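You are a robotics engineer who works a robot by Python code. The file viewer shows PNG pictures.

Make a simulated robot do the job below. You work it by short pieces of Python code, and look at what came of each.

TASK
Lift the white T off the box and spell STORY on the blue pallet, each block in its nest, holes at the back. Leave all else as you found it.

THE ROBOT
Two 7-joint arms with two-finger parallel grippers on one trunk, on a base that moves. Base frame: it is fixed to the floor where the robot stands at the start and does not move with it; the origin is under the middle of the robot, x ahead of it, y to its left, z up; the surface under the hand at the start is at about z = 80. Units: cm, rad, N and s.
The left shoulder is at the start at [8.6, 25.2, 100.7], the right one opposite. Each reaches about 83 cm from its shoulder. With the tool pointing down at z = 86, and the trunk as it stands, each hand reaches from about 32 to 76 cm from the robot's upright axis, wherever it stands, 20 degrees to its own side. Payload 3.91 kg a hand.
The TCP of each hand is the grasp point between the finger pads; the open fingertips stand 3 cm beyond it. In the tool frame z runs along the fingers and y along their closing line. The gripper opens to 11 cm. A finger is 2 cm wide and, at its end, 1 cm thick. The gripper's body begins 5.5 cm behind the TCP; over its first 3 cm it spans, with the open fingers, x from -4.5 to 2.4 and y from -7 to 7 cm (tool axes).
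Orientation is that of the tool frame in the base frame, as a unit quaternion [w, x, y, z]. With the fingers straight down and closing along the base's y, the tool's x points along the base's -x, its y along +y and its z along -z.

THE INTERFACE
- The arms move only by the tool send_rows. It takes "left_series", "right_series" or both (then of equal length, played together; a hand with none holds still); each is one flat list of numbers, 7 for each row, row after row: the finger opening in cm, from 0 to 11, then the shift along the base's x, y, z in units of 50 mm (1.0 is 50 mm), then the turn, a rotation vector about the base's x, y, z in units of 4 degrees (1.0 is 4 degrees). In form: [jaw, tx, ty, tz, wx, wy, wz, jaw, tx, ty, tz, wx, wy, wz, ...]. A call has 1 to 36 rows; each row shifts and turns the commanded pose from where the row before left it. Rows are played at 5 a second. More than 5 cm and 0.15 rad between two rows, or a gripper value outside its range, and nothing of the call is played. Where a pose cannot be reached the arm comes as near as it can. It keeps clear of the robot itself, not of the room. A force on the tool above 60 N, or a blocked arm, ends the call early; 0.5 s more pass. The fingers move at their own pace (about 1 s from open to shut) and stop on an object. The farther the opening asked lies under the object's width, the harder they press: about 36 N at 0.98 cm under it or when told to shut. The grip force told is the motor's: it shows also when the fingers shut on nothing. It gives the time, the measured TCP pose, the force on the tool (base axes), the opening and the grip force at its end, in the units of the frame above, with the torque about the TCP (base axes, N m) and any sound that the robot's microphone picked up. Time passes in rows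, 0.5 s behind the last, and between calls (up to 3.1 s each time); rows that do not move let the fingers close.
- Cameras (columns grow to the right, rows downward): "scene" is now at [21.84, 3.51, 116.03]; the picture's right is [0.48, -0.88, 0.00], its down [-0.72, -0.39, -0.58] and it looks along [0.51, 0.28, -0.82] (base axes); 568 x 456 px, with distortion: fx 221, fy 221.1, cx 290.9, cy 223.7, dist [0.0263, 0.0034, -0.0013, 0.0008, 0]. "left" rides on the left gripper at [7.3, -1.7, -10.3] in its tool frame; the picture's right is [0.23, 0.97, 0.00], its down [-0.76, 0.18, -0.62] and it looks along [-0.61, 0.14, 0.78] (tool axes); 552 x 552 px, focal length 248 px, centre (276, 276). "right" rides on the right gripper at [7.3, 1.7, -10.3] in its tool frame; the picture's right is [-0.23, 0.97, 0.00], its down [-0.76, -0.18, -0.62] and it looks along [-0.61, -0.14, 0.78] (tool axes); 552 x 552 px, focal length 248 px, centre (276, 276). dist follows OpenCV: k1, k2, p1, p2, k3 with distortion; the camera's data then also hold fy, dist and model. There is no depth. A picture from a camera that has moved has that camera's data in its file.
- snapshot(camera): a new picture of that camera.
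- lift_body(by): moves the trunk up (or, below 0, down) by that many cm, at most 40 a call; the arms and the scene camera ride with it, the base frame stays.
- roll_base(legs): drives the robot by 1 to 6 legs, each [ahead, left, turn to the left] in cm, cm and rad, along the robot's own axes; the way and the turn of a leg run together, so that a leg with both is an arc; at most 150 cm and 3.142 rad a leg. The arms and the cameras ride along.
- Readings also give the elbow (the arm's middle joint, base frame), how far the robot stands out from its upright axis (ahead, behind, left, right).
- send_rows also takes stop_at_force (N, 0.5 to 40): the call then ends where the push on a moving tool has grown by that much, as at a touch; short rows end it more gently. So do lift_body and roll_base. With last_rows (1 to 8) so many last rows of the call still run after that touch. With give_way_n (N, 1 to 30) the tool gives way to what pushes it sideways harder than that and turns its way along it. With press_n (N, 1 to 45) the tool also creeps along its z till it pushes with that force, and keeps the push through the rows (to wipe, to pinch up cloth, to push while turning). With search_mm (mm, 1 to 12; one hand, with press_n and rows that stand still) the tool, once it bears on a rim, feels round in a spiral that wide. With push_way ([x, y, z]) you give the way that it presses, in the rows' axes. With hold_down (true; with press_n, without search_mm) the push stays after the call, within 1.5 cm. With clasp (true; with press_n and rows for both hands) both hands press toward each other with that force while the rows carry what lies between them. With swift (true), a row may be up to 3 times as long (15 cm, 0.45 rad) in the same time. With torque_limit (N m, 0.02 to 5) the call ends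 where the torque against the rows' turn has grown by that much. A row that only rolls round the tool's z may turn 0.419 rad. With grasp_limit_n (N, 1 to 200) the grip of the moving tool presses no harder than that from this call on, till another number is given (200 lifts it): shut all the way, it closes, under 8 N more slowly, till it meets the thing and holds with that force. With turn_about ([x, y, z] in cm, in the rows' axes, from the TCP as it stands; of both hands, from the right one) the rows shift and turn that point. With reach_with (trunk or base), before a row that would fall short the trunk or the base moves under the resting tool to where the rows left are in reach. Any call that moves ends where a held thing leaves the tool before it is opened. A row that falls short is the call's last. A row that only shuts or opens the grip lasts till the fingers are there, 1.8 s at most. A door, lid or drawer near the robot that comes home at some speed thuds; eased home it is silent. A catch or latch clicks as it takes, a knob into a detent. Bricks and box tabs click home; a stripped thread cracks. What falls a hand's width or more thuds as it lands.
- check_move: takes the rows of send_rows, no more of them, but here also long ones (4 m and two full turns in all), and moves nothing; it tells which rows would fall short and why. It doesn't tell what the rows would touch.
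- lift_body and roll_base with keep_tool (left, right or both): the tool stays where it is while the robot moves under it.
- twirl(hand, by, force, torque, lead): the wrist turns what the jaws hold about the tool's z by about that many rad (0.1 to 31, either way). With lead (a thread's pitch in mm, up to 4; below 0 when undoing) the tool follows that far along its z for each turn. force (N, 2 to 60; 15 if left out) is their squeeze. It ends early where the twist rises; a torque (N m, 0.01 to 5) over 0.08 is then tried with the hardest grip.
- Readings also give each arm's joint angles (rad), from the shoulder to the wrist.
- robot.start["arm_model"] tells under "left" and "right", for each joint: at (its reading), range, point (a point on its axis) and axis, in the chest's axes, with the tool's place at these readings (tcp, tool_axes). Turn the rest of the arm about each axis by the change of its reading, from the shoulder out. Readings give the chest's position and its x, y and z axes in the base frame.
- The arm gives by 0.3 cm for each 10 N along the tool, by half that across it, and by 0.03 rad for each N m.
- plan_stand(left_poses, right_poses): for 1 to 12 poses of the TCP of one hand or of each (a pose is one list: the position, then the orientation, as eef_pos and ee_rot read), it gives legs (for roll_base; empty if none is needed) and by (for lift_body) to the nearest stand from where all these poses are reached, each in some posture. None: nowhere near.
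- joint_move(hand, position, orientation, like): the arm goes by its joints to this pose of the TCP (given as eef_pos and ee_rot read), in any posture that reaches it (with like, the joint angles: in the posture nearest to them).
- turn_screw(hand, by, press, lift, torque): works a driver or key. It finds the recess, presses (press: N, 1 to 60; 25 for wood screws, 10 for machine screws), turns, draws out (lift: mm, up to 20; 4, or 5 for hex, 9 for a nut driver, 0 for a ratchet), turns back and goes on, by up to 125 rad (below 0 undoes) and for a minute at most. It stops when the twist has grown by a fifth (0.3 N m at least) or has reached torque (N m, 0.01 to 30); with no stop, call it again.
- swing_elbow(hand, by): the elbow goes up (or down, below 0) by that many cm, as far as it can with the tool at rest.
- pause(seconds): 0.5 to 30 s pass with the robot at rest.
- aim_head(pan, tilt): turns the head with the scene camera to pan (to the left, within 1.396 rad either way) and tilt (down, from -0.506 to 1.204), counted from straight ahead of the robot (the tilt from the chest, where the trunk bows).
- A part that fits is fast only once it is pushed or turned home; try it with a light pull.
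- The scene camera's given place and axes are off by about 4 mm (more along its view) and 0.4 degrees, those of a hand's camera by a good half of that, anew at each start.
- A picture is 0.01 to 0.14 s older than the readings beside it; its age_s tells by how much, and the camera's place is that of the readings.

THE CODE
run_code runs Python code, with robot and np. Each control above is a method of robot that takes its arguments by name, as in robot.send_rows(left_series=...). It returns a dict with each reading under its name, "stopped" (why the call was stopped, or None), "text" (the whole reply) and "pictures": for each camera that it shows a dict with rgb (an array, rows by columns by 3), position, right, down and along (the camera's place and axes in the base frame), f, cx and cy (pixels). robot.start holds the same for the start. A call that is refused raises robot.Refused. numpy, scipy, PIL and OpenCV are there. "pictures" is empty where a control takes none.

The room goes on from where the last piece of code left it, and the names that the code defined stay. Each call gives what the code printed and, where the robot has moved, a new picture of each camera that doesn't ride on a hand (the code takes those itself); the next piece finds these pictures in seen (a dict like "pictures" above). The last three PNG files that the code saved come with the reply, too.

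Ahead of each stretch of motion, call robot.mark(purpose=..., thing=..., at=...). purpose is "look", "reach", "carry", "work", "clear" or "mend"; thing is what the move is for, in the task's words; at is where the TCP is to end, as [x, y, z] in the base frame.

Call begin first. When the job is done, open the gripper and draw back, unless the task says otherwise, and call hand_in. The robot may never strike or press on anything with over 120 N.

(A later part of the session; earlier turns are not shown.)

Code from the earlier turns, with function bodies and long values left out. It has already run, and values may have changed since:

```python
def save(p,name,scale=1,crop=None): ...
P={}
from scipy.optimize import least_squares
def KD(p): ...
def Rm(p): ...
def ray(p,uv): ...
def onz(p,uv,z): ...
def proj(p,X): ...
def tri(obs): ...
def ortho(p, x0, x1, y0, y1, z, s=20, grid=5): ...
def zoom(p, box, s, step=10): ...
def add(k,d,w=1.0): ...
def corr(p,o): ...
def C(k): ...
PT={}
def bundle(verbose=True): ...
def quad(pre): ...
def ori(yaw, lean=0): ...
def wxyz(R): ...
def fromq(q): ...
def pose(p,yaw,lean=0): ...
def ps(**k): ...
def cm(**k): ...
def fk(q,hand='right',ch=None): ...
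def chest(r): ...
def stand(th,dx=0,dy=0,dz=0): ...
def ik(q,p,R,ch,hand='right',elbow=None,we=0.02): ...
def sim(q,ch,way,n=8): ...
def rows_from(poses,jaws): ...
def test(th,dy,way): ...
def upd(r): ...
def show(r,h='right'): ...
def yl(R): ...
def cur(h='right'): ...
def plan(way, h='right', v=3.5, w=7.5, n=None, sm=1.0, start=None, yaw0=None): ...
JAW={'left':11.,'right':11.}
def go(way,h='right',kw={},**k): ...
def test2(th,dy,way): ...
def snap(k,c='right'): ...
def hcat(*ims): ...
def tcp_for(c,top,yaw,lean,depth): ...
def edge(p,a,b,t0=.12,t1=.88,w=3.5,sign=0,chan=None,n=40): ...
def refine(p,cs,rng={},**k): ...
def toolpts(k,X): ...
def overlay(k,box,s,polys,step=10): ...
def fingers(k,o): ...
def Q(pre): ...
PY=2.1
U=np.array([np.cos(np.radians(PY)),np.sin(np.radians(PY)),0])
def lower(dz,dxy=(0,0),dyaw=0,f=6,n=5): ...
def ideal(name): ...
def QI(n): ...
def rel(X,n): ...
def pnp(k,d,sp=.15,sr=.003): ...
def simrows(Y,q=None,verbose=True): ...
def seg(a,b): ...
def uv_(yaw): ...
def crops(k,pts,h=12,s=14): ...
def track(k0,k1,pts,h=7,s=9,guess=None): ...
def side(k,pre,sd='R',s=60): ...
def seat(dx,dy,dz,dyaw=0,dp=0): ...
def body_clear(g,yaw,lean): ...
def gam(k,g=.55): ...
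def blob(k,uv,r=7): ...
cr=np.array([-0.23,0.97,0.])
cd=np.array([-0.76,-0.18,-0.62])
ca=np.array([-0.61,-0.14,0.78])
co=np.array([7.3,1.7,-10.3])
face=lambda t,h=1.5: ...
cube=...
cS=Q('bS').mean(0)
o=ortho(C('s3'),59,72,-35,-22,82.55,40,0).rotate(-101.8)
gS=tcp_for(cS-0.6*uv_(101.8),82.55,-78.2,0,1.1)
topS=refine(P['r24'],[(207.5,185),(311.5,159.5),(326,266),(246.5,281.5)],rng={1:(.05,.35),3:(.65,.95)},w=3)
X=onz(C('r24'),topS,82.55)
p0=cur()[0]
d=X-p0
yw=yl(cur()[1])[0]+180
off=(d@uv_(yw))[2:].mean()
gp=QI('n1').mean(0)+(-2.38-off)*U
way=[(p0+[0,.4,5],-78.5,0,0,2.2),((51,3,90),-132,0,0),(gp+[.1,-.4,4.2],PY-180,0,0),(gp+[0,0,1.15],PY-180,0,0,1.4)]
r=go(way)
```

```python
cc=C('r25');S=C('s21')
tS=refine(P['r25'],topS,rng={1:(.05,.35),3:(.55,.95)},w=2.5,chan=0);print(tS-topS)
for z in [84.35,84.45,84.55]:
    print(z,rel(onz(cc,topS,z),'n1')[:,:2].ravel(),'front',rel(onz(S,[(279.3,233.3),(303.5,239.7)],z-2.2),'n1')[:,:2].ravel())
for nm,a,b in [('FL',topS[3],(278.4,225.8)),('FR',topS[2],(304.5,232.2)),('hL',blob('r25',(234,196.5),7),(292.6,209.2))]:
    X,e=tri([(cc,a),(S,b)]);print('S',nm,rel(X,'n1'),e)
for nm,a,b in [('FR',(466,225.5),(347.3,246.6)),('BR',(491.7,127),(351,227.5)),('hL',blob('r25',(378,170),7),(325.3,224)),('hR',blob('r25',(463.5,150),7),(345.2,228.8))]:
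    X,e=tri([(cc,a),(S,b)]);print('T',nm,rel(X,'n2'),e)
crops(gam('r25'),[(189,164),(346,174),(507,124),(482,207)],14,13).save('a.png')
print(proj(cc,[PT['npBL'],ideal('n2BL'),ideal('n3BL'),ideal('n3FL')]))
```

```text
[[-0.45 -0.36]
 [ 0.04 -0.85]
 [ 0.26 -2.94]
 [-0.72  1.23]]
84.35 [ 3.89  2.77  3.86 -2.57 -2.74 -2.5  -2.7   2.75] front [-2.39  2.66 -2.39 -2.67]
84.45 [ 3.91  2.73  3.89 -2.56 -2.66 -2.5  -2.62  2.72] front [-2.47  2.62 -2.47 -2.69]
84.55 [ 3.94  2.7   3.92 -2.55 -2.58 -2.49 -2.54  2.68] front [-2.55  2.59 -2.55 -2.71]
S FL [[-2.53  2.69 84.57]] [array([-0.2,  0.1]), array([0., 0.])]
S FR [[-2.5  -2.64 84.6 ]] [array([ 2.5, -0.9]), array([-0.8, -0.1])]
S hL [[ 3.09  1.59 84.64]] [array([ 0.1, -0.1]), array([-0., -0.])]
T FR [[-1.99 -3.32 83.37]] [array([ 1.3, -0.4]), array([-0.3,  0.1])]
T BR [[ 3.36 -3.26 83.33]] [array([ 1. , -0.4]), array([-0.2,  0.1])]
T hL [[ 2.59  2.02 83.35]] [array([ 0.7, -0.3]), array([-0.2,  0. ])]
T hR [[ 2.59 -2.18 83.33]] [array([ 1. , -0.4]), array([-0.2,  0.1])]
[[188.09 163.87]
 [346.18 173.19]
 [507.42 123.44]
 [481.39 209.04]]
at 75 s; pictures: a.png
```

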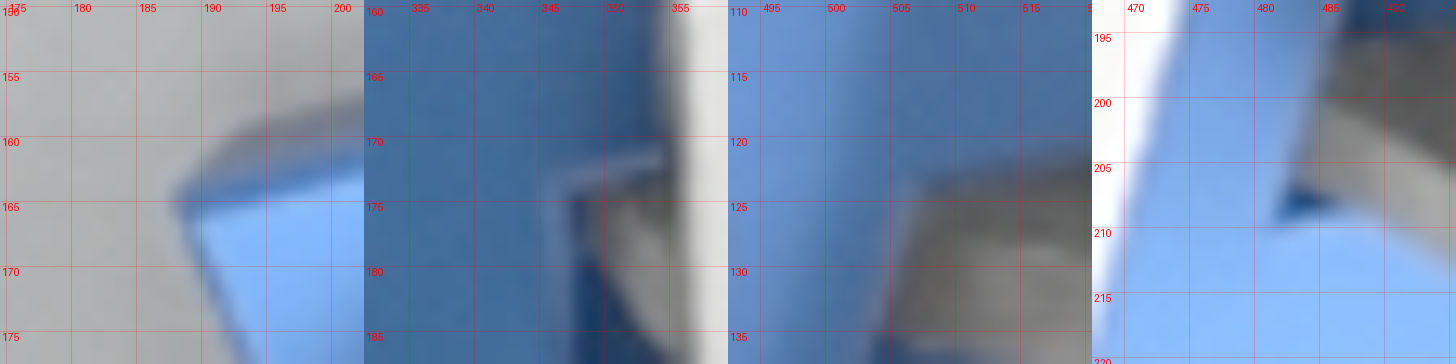

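```python
robot.mark(purpose="carry",thing="block S",at=[44.29,35.44,85.2])
r=seat(0.125,-0.05,1.45,0.2)
snap('r26');snap('s22','scene')
overlay('r26',(110,60,550,340),3,[],20).save('a.png')
overlay('s22',(255,160,385,265),9,[]).save('b.png')
```

```text
stop stopped in row 5 (right hand): the force on the tool changed by as much as was asked; the commanded pose now lies on the row's line, as far along as the tool got t 77.0 pos [44.26, 35.44, 86.0] yl [-178.28    0.12    0.11] F [0.2, -0.1, 0.4] M [-0.02, 0.05, -0.05] open 5.19 31.3 
 q [2.45, 0.349, -1.808, 1.531, -1.316, 1.44, 1.627] elbow [44.24, 4.77, 108.21] chest [-1.45, 17.74, 101.79]
at 77 s; pictures: scene, a.png, b.png
```

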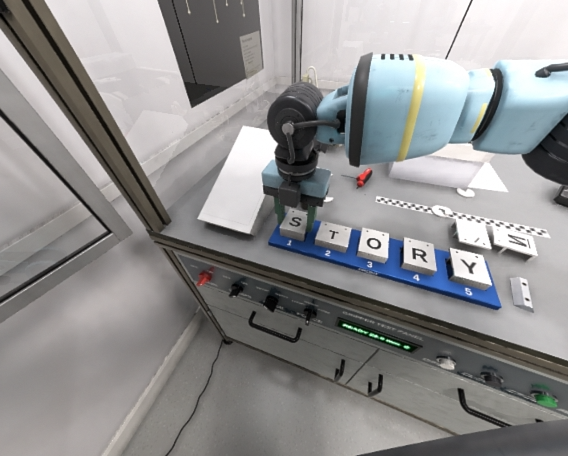

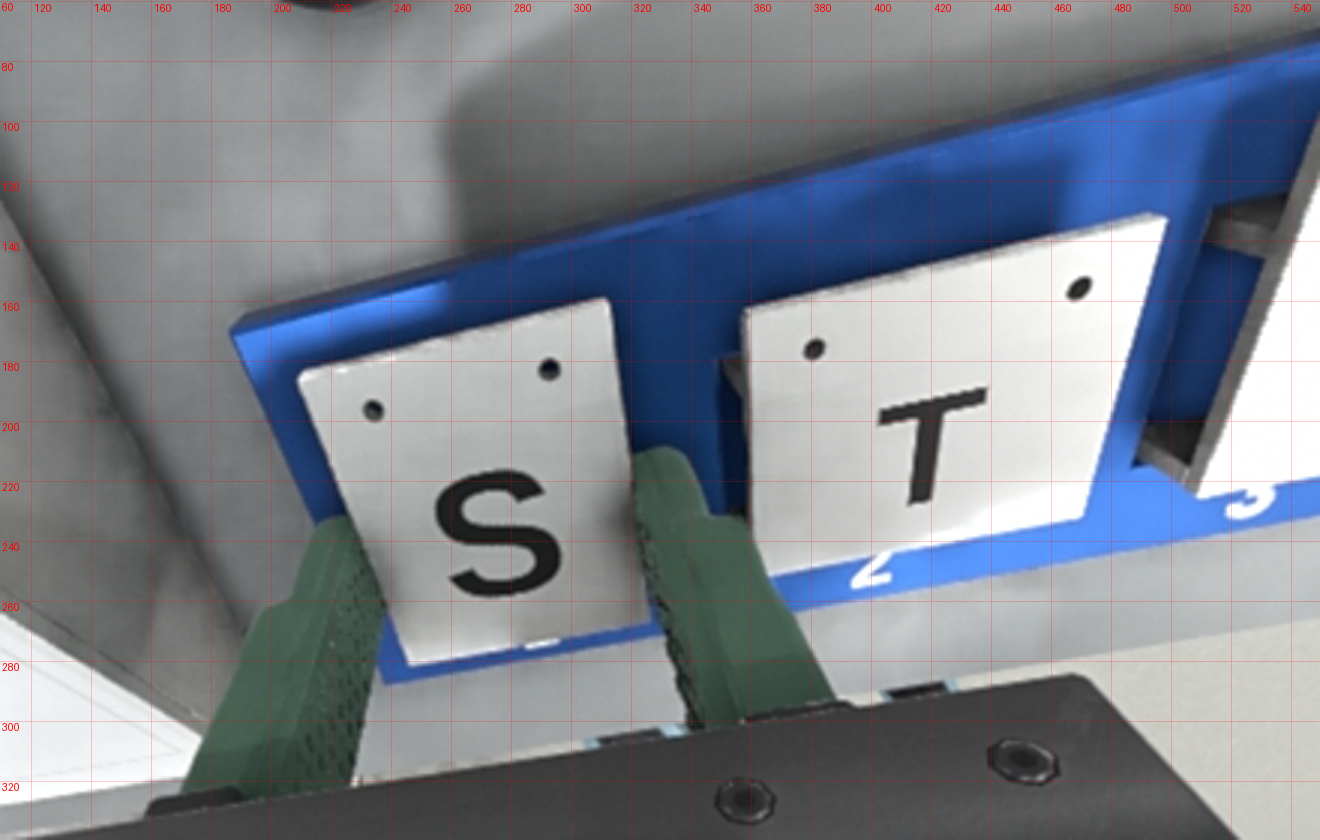

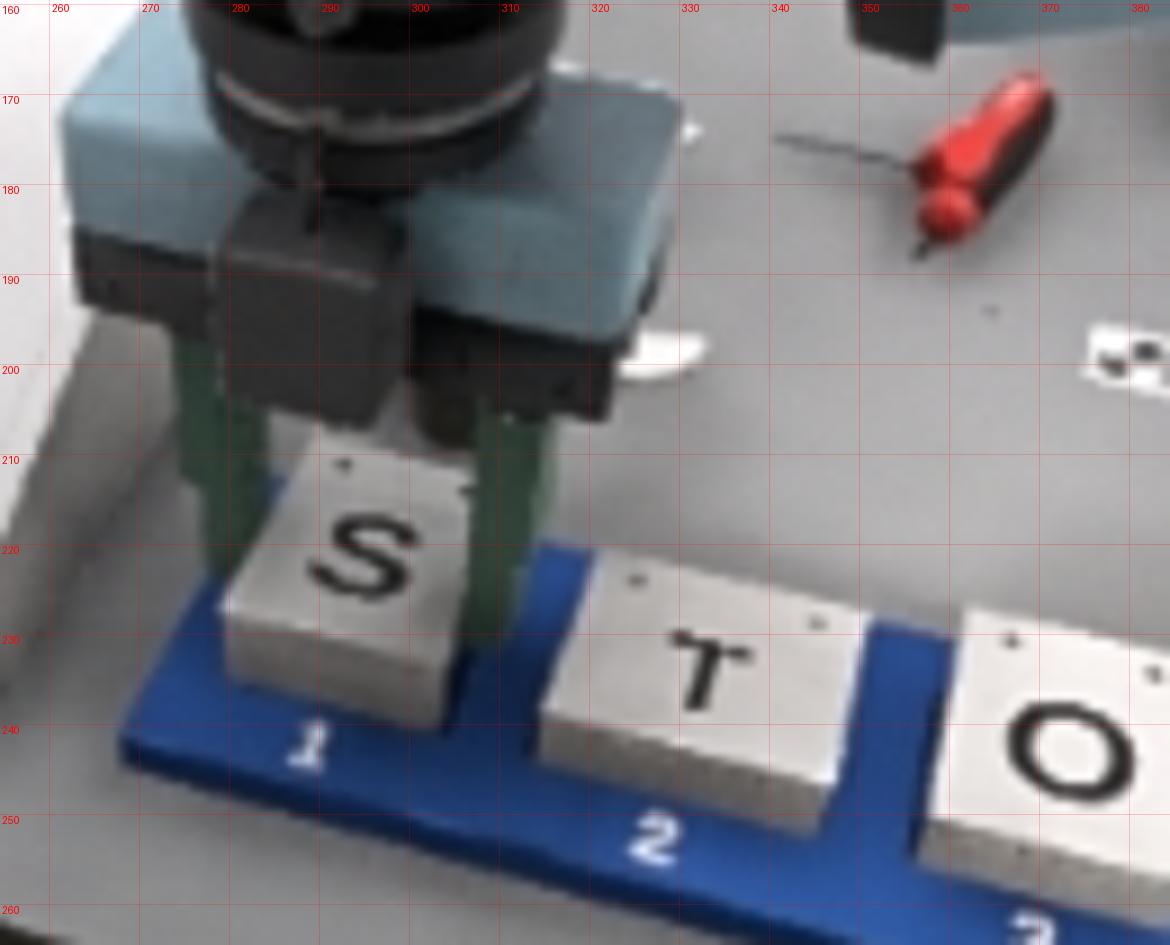

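```python
for k in ['r24','r25','r26']: print(k,blob(k,(234,196.5),7),blob(k,(292.5,182.5),7))
print(track('r25','r26',[(275,240),(265,255)],8,3))
t0=np.array([(345.3,173),(506,123.5),(481.3,210)])
t1=track('r25','r26',t0,4,10);print(t1)
ca_=pnp('r25',dict(n2BL=t0[0],n3BL=t0[1],n3FL=t0[2]))
# relative pose from many fixed marks
m0=np.array([(188.3,165.5),blob('r25',(378,170),7),blob('r25',(463.5,150),7),(466,225.5),t0[0],t0[1],t0[2],(238.5,281.5)])
zz=[81.6,83.32,83.32,83.32,81.6,81.6,81.6,81.6]
Xm=np.array([onz(ca_,m,z)[0] for m,z in zip(m0,zz)])
m1=track('r25','r26',m0,5,10);m1[7]=(237.5,288);print(m1)
p=C('r26');s=least_squares(lambda o: np.r_[((proj(corr(p,o),Xm)-m1)/.3).ravel(),o[:3]/.15,o[3:]/.003],np.zeros(6));cc=corr(p,s.x);print(np.round(s.fun[:-6]*.3,1))
print('cam',rel(ca_['position'],'n1'),rel(cc['position'],'n1'))
S=C('s22')
for z in [84.0,84.1,84.2]: print(z,rel(onz(cc,topS,z),'n1')[:,:2].ravel())
for nm,a,b in [('FL',(245.7,281.8),(278.7,227)),('FR',(326.3,267),(304.7,233.6)),('hL',blob('r26',(234,196.5),7),(292.7,211.1)),('hR',blob('r26',(292.5,182.5),7),(306.3,214.1))]:
    X,e=tri([(cc,a),(S,b)]);print('S',nm,rel(X,'n1'),e)
for nm,a,b in [('hL',blob('r26',(381,176),7),(325.3,224)),('hR',blob('r26',(469,155.5),7),(345.2,228.8))]:
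    X,e=tri([(cc,a),(S,b)]);print('T',nm,rel(X,'n2'),e)
X,e=tri([(cc,(508.3,225.7)),(S,(357.3,250.2))]);print('O FL',rel(X,'n3'),e)
hcat(zoom(P[gam('s22')],(268,205,322,250),13,5),zoom(P[gam('s20')],(268,205,322,250),13,5)).save('a.png')
```

```text
r24 [234.   196.99] [292.79 183.31]
r25 [234.12 196.7 ] [292.75 182.89]
r26 [234.14 196.3 ] [292.76 182.61]
[[275.   240.  ]
 [264.88 255.12]]
[[347.05 178.25]
 [512.5  128.5 ]
 [486.18 215.88]]
pnp [0.07 0.02 0.02] [-0.12  0.02  0.06] res [-0.1  0.4  0.5  0.2 -0.6 -0.6]
[[186.3  170.62]
 [381.01 175.89]
 [469.33 155.7 ]
 [470.88 232.  ]
 [346.93 178.38]
 [512.5  128.38]
 [486.18 215.75]
 [237.5  288.  ]]
[-0.3  0.2  0.   0.1  0.1 -0.  -0.1  0.1  0.3  0.  -0.  -0.2 -0.2  0.
  0.3 -0.3]
cam [[ 7.28 -1.65 97.03]] [[ 7.39 -1.64 96.44]]
84.0 [ 4.06  2.6   4.04 -2.63 -2.41 -2.57 -2.38  2.57]
84.1 [ 4.09  2.56  4.07 -2.62 -2.33 -2.56 -2.3   2.54]
84.2 [ 4.11  2.53  4.09 -2.61 -2.25 -2.56 -2.22  2.5 ]
S FL [[-2.38  2.69 84.06]] [array([-0.3,  0.1]), array([0.1, 0. ])]
S FR [[-2.36 -2.72 84.05]] [array([ 1.8, -0.7]), array([-0.6, -0.1])]
S hL [[ 3.19  1.56 83.98]] [array([-0.5,  0.2]), array([0.1, 0. ])]
S hR [[ 3.2  -1.53 84.03]] [array([-0.,  0.]), array([ 0., -0.])]
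T hL [[ 2.59  1.99 83.36]] [array([ 0.3, -0.2]), array([-0.1,  0. ])]
T hR [[ 2.59 -2.2  83.35]] [array([ 0.7, -0.3]), array([-0.1,  0. ])]
O FL [[-2.41  2.65 83.29]] [array([-0.9,  0.2]), array([ 0.2, -0.1])]
at 77 s; pictures: a.png
```

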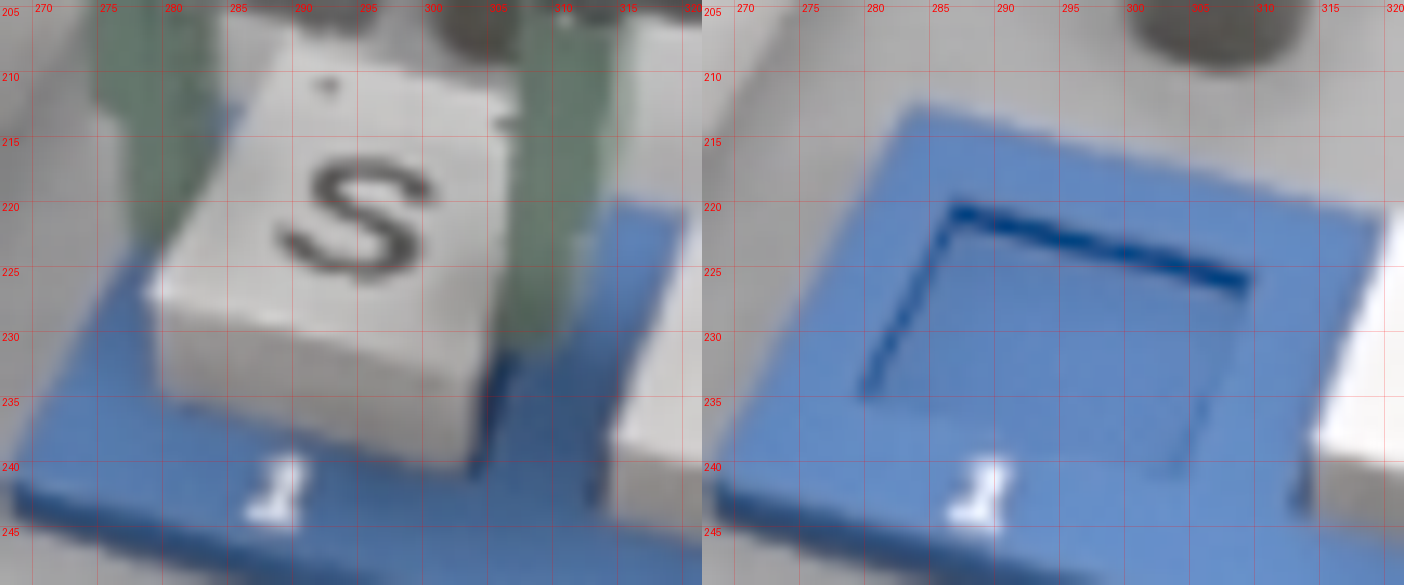

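```python
print(rel(onz(S,[(279.7,235),(303.4,241.2)],81.82),'n1'))
robot.mark(purpose="carry",thing="block S",at=[44.35,35.39,85.25])
r=seat(0.09,-0.05,1.0,0.1)
snap('r27');snap('s23','scene')
overlay('r27',(110,60,550,340),3,[],20).save('a.png')
overlay('s23',(255,160,385,265),9,[]).save('b.png')
```

```text
[[-2.53  2.52 81.82]
 [-2.51 -2.71 81.82]]
stop None t 78.2 pos [44.41, 35.29, 85.37] yl [-177.82   -0.57   -0.1 ] F [0.6, -2.3, 9.1] M [0.05, -0.21, -0.01] open 5.19 31.8 
 q [2.44, 0.353, -1.815, 1.539, -1.335, 1.426, 1.628] elbow [43.91, 4.67, 108.13] chest [-1.49, 17.7, 101.81]
at 78 s; pictures: scene, a.png, b.png
```

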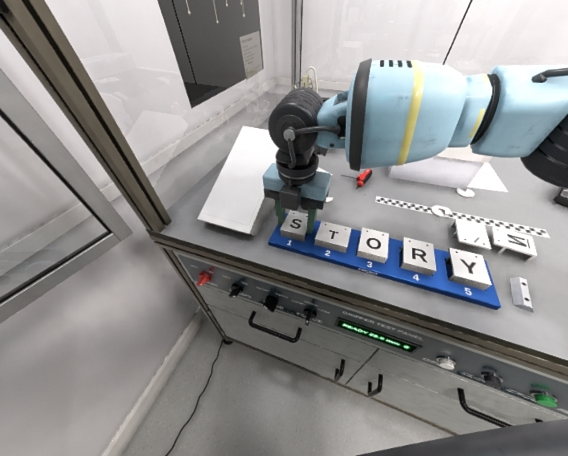

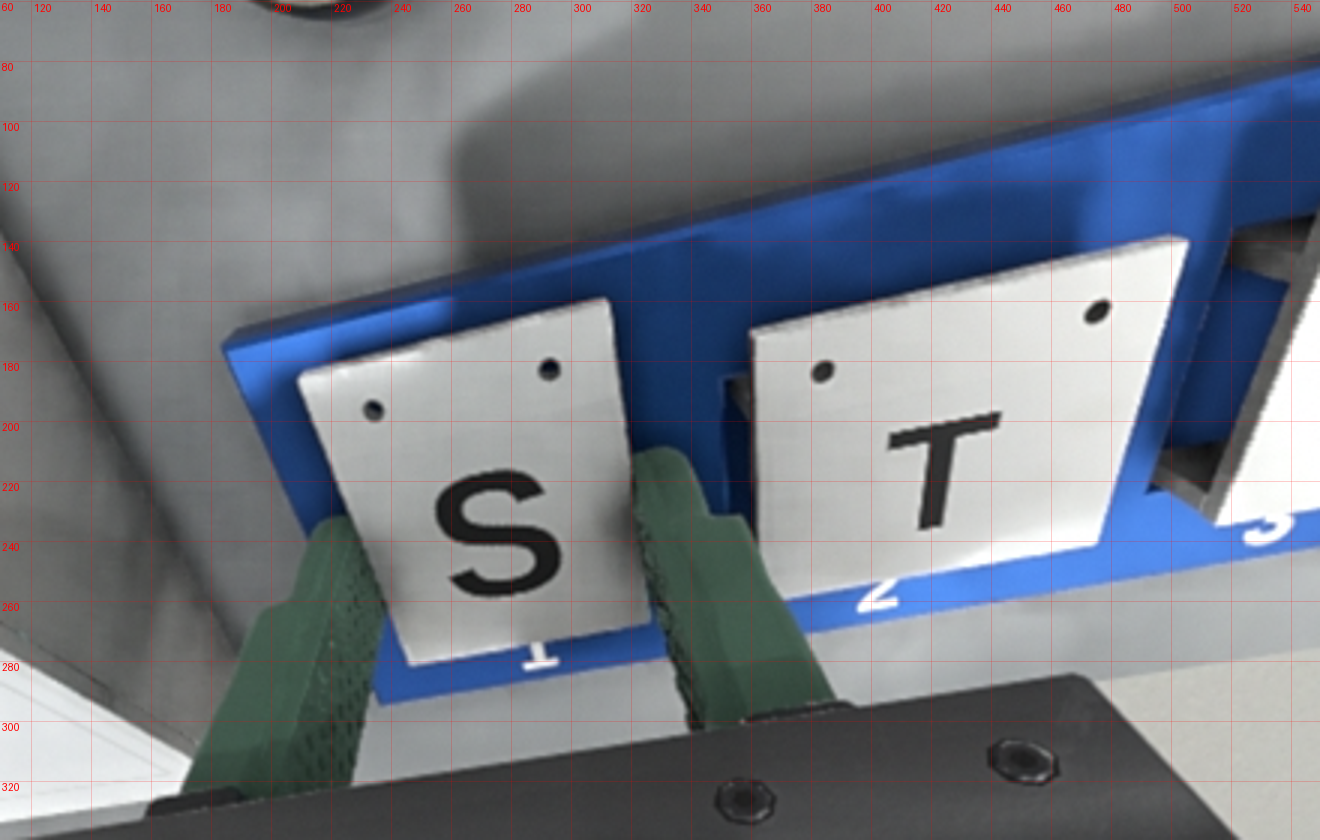

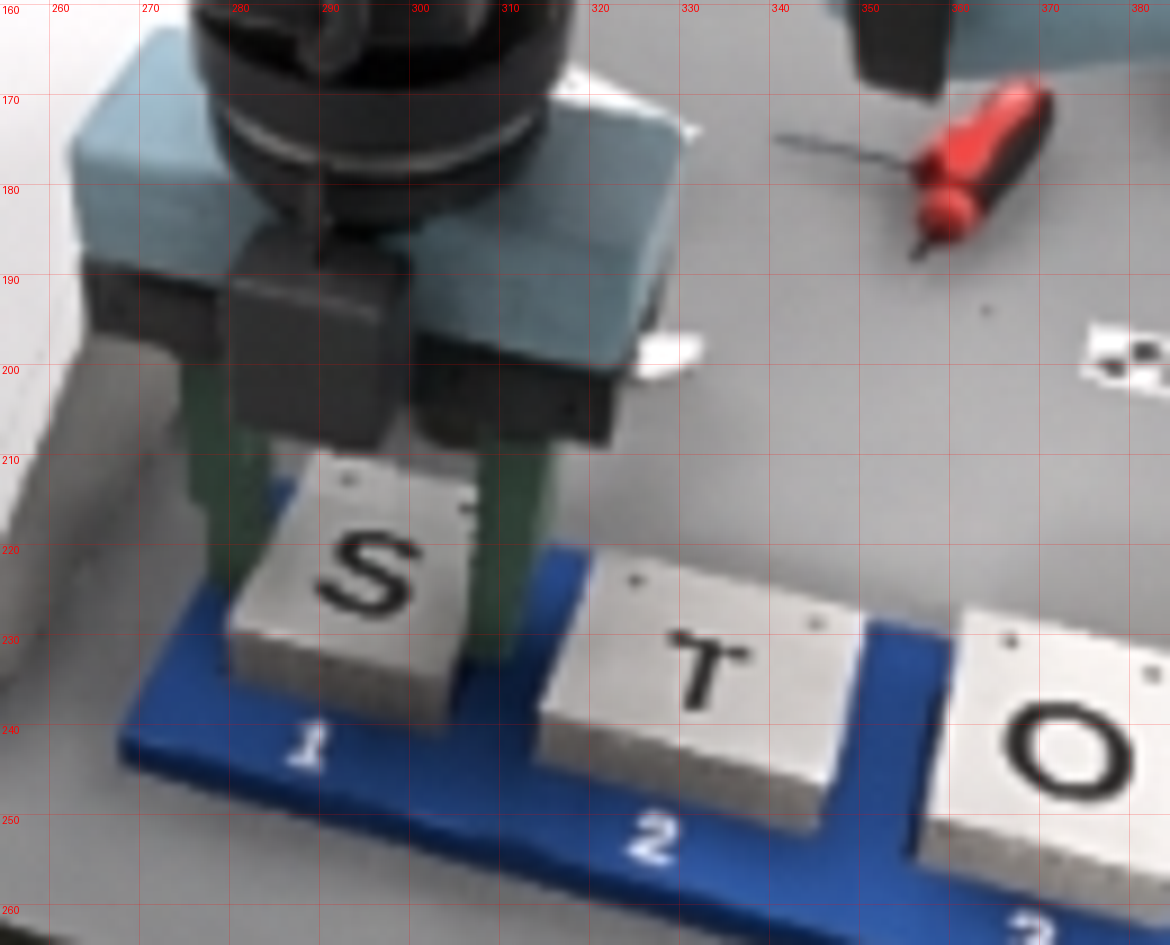

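```python
p0=cur()[0]
robot.mark(purpose="clear",thing="block S",at=[46,14,101])
r=robot.send_rows(right_series=[6.1,0,0,.25/5,0,0,0]);JAW['right']=6.1;show(r)
r=go([(p0+[0,0,4.5],PY-180,0,6.1,2.0),((46,14,101),PY-180,0,11)])
snap('r28');snap('s24','scene')
save(P['r28'],'a.png',2.5,(0,0,552,350))
overlay('s24',(255,150,545,325),5,[],0).save('b.png')
a=ortho(C('s4'),35,100,-20,62,80.4,9);b=ortho(C('s24'),35,100,-20,62,80.4,9);hcat(a,b).save('c.png')
```

```text
stop None t 78.9 pos [44.34, 35.55, 85.21] yl [-177.82   -0.11    0.  ] F [-0.2, -0.2, -0.5] M [-0.02, -0.02, 0.01] open 6.07 0.0 
 q [2.436, 0.349, -1.813, 1.534, -1.33, 1.428, 1.625] elbow [44.15, 4.98, 107.71] chest [-1.44, 17.76, 101.8]
stop None t 81.6 pos [46.0, 13.83, 101.03] yl [-177.94    0.22   -0.23] F [0.6, 0.3, -0.1] M [-0.04, -0.02, -0.04] open 10.87 0.1 
 q [2.77, 0.937, -1.705, 1.89, -1.134, 1.777, 1.463] elbow [41.17, -15.75, 112.6] chest [-1.45, 17.75, 101.8]
at 82 s; pictures: scene, a.png, b.png, c.png
```

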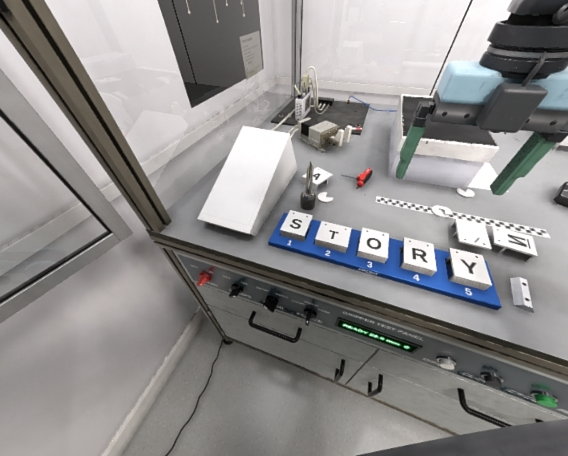

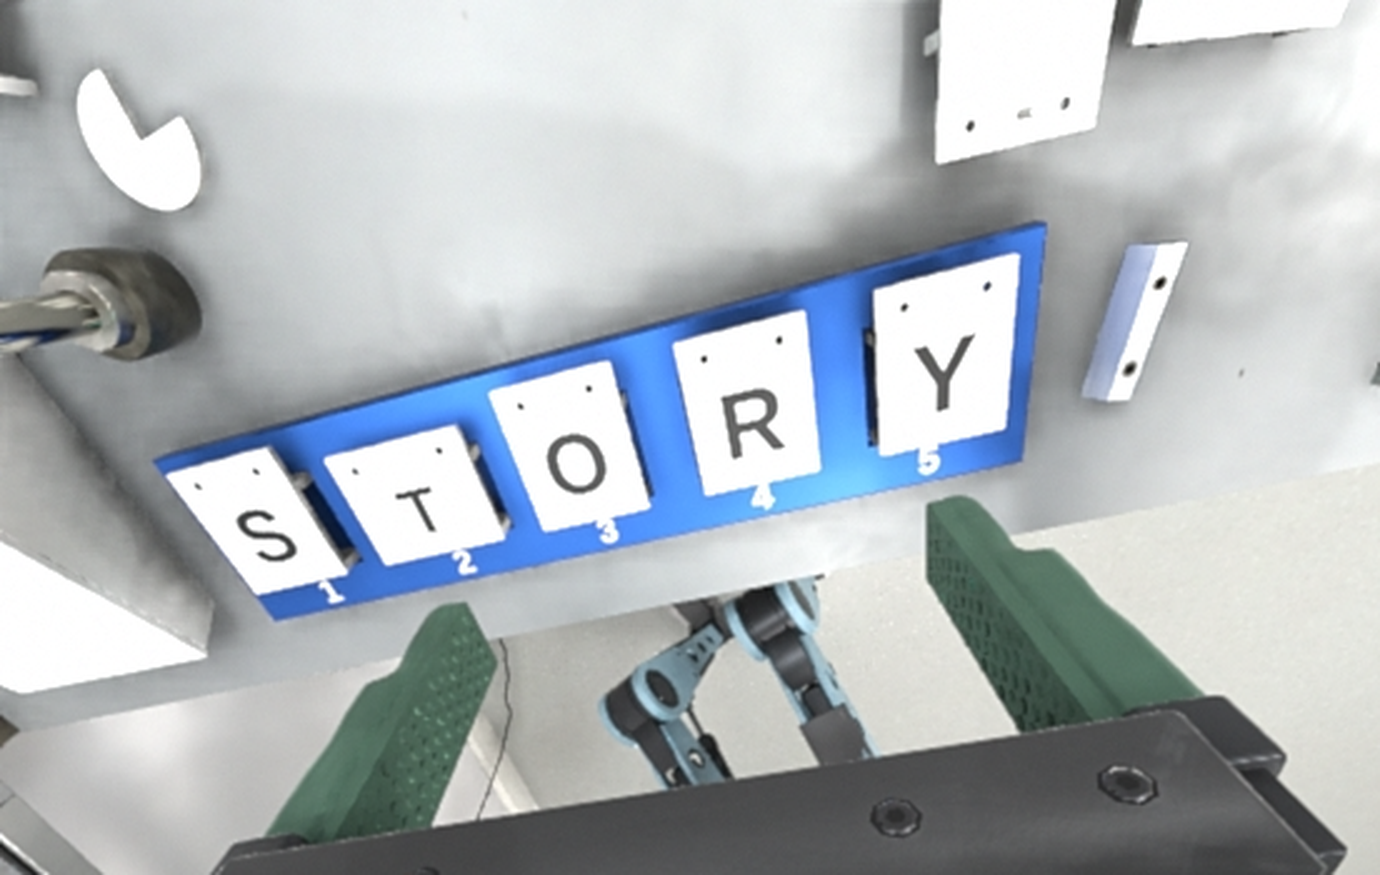

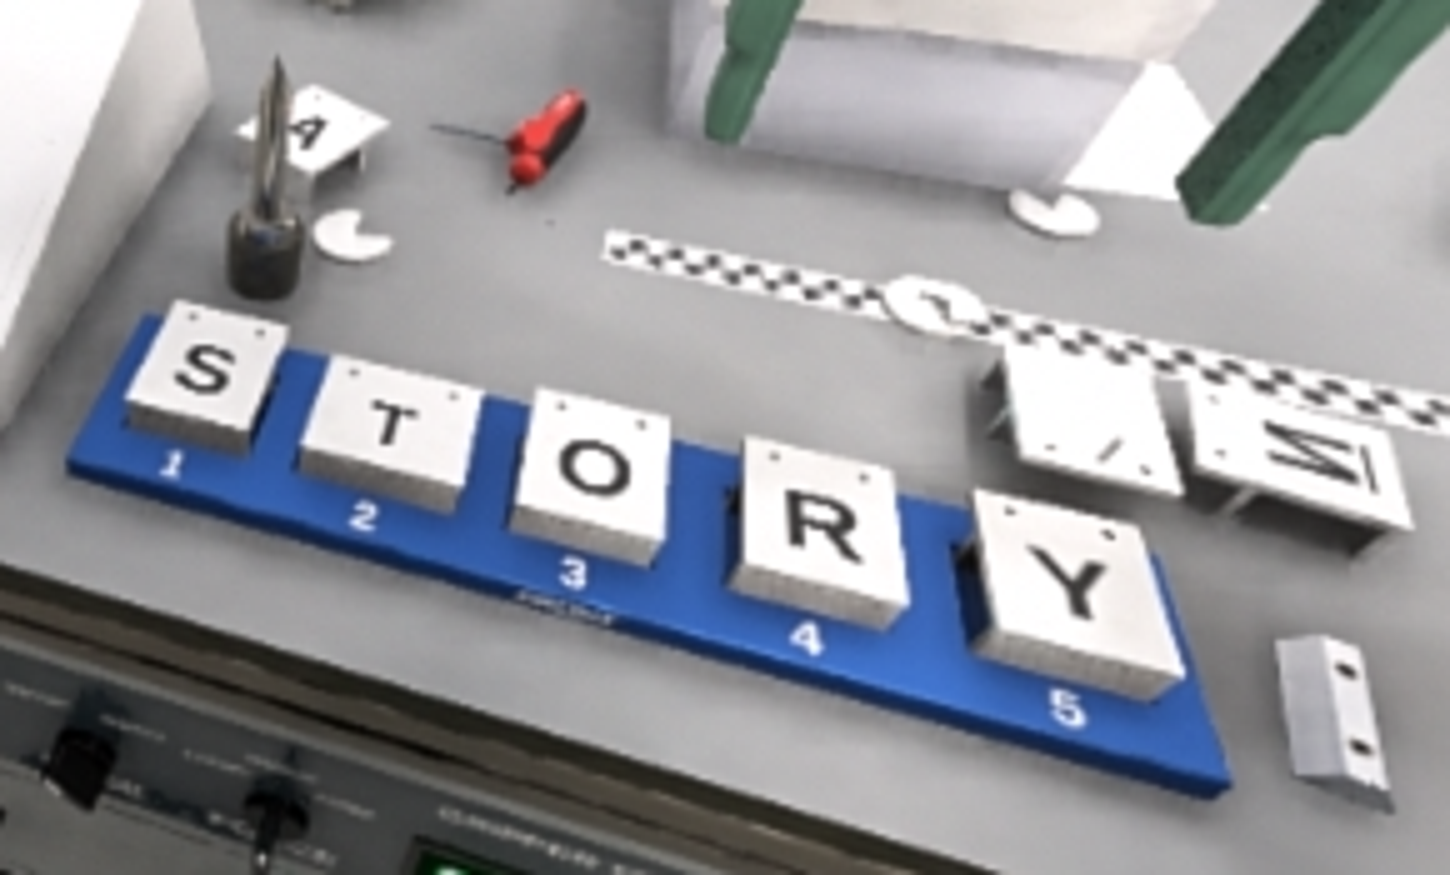

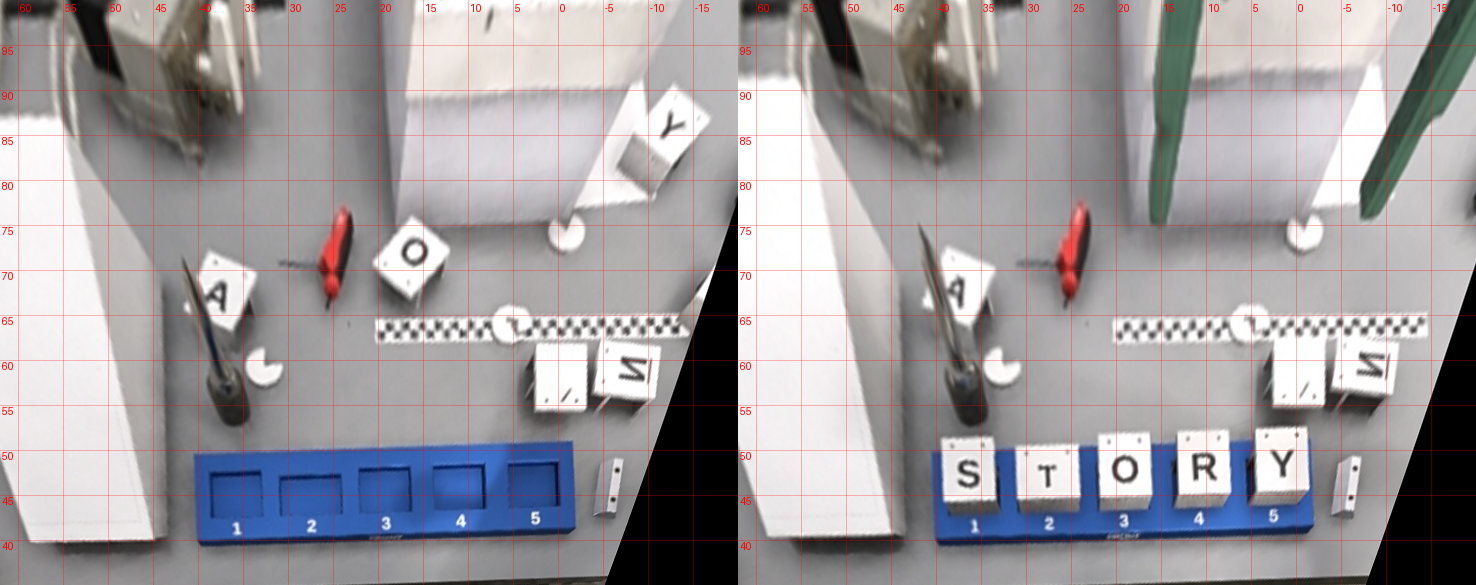

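```python
h=lambda x,y:(x/2.5-.5,y/2.5-.5);s_=lambda x,y:(255+x/5-.5,150+y/5-.5)
D={'n1':[((198,486),(192,316)),((256,471),(260,331)),((257,597),(124,400)),((348,575),(254,430))],
'n2':[((357,471),(353,372)),((439,451),(453,397)),((385,566),(299,442)),((506,539),(464,486))],
'n3':[((521,406),(561,406)),((589,389),(641,424)),((542,532),(514,503)),((650,507),(664,541))],
'n4':[((704,359),(774,457)),((779,340),(864,477)),((706,496),(742,563)),((822,469),(910,607))],
'n5':[((905,307),(1010,512)),((987,286),(1109,534)),((880,457),(993,628)),((1007,428),(1186,678))]}
for n,v in D.items(): print(n,[rel(tri([(C('r28'),h(*a)),(C('s24'),s_(*b))])[0],n)[0] for a,b in v])
```

```text
n1 [array([ 3.15,  1.46, 83.46]), array([ 3.16, -1.67, 83.53]), array([-2.59,  2.49, 83.55]), array([-2.46, -3.  , 83.68])]
n2 [array([ 2.44,  1.92, 83.45]), array([ 2.41, -2.24, 83.48]), array([-2.13,  3.08, 83.57]), array([-2.14, -3.43, 83.53])]
n3 [array([ 3.05,  1.5 , 83.47]), array([ 3.04, -1.57, 83.54]), array([-2.55,  2.71, 83.45]), array([-2.5 , -2.69, 83.44])]
n4 [array([ 3.05,  1.5 , 83.46]), array([ 3.04, -1.6 , 83.53]), array([-2.57,  2.64, 83.43]), array([-2.54, -2.76, 83.38])]
n5 [array([ 3.06,  1.49, 83.46]), array([ 3.07, -1.56, 83.51]), array([-2.55,  2.7 , 83.42]), array([-2.53, -2.74, 83.41])]
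at 82 s; pictures: none, as the robot has not moved
```

Request:
hand_in()

```text
Handed in.
```

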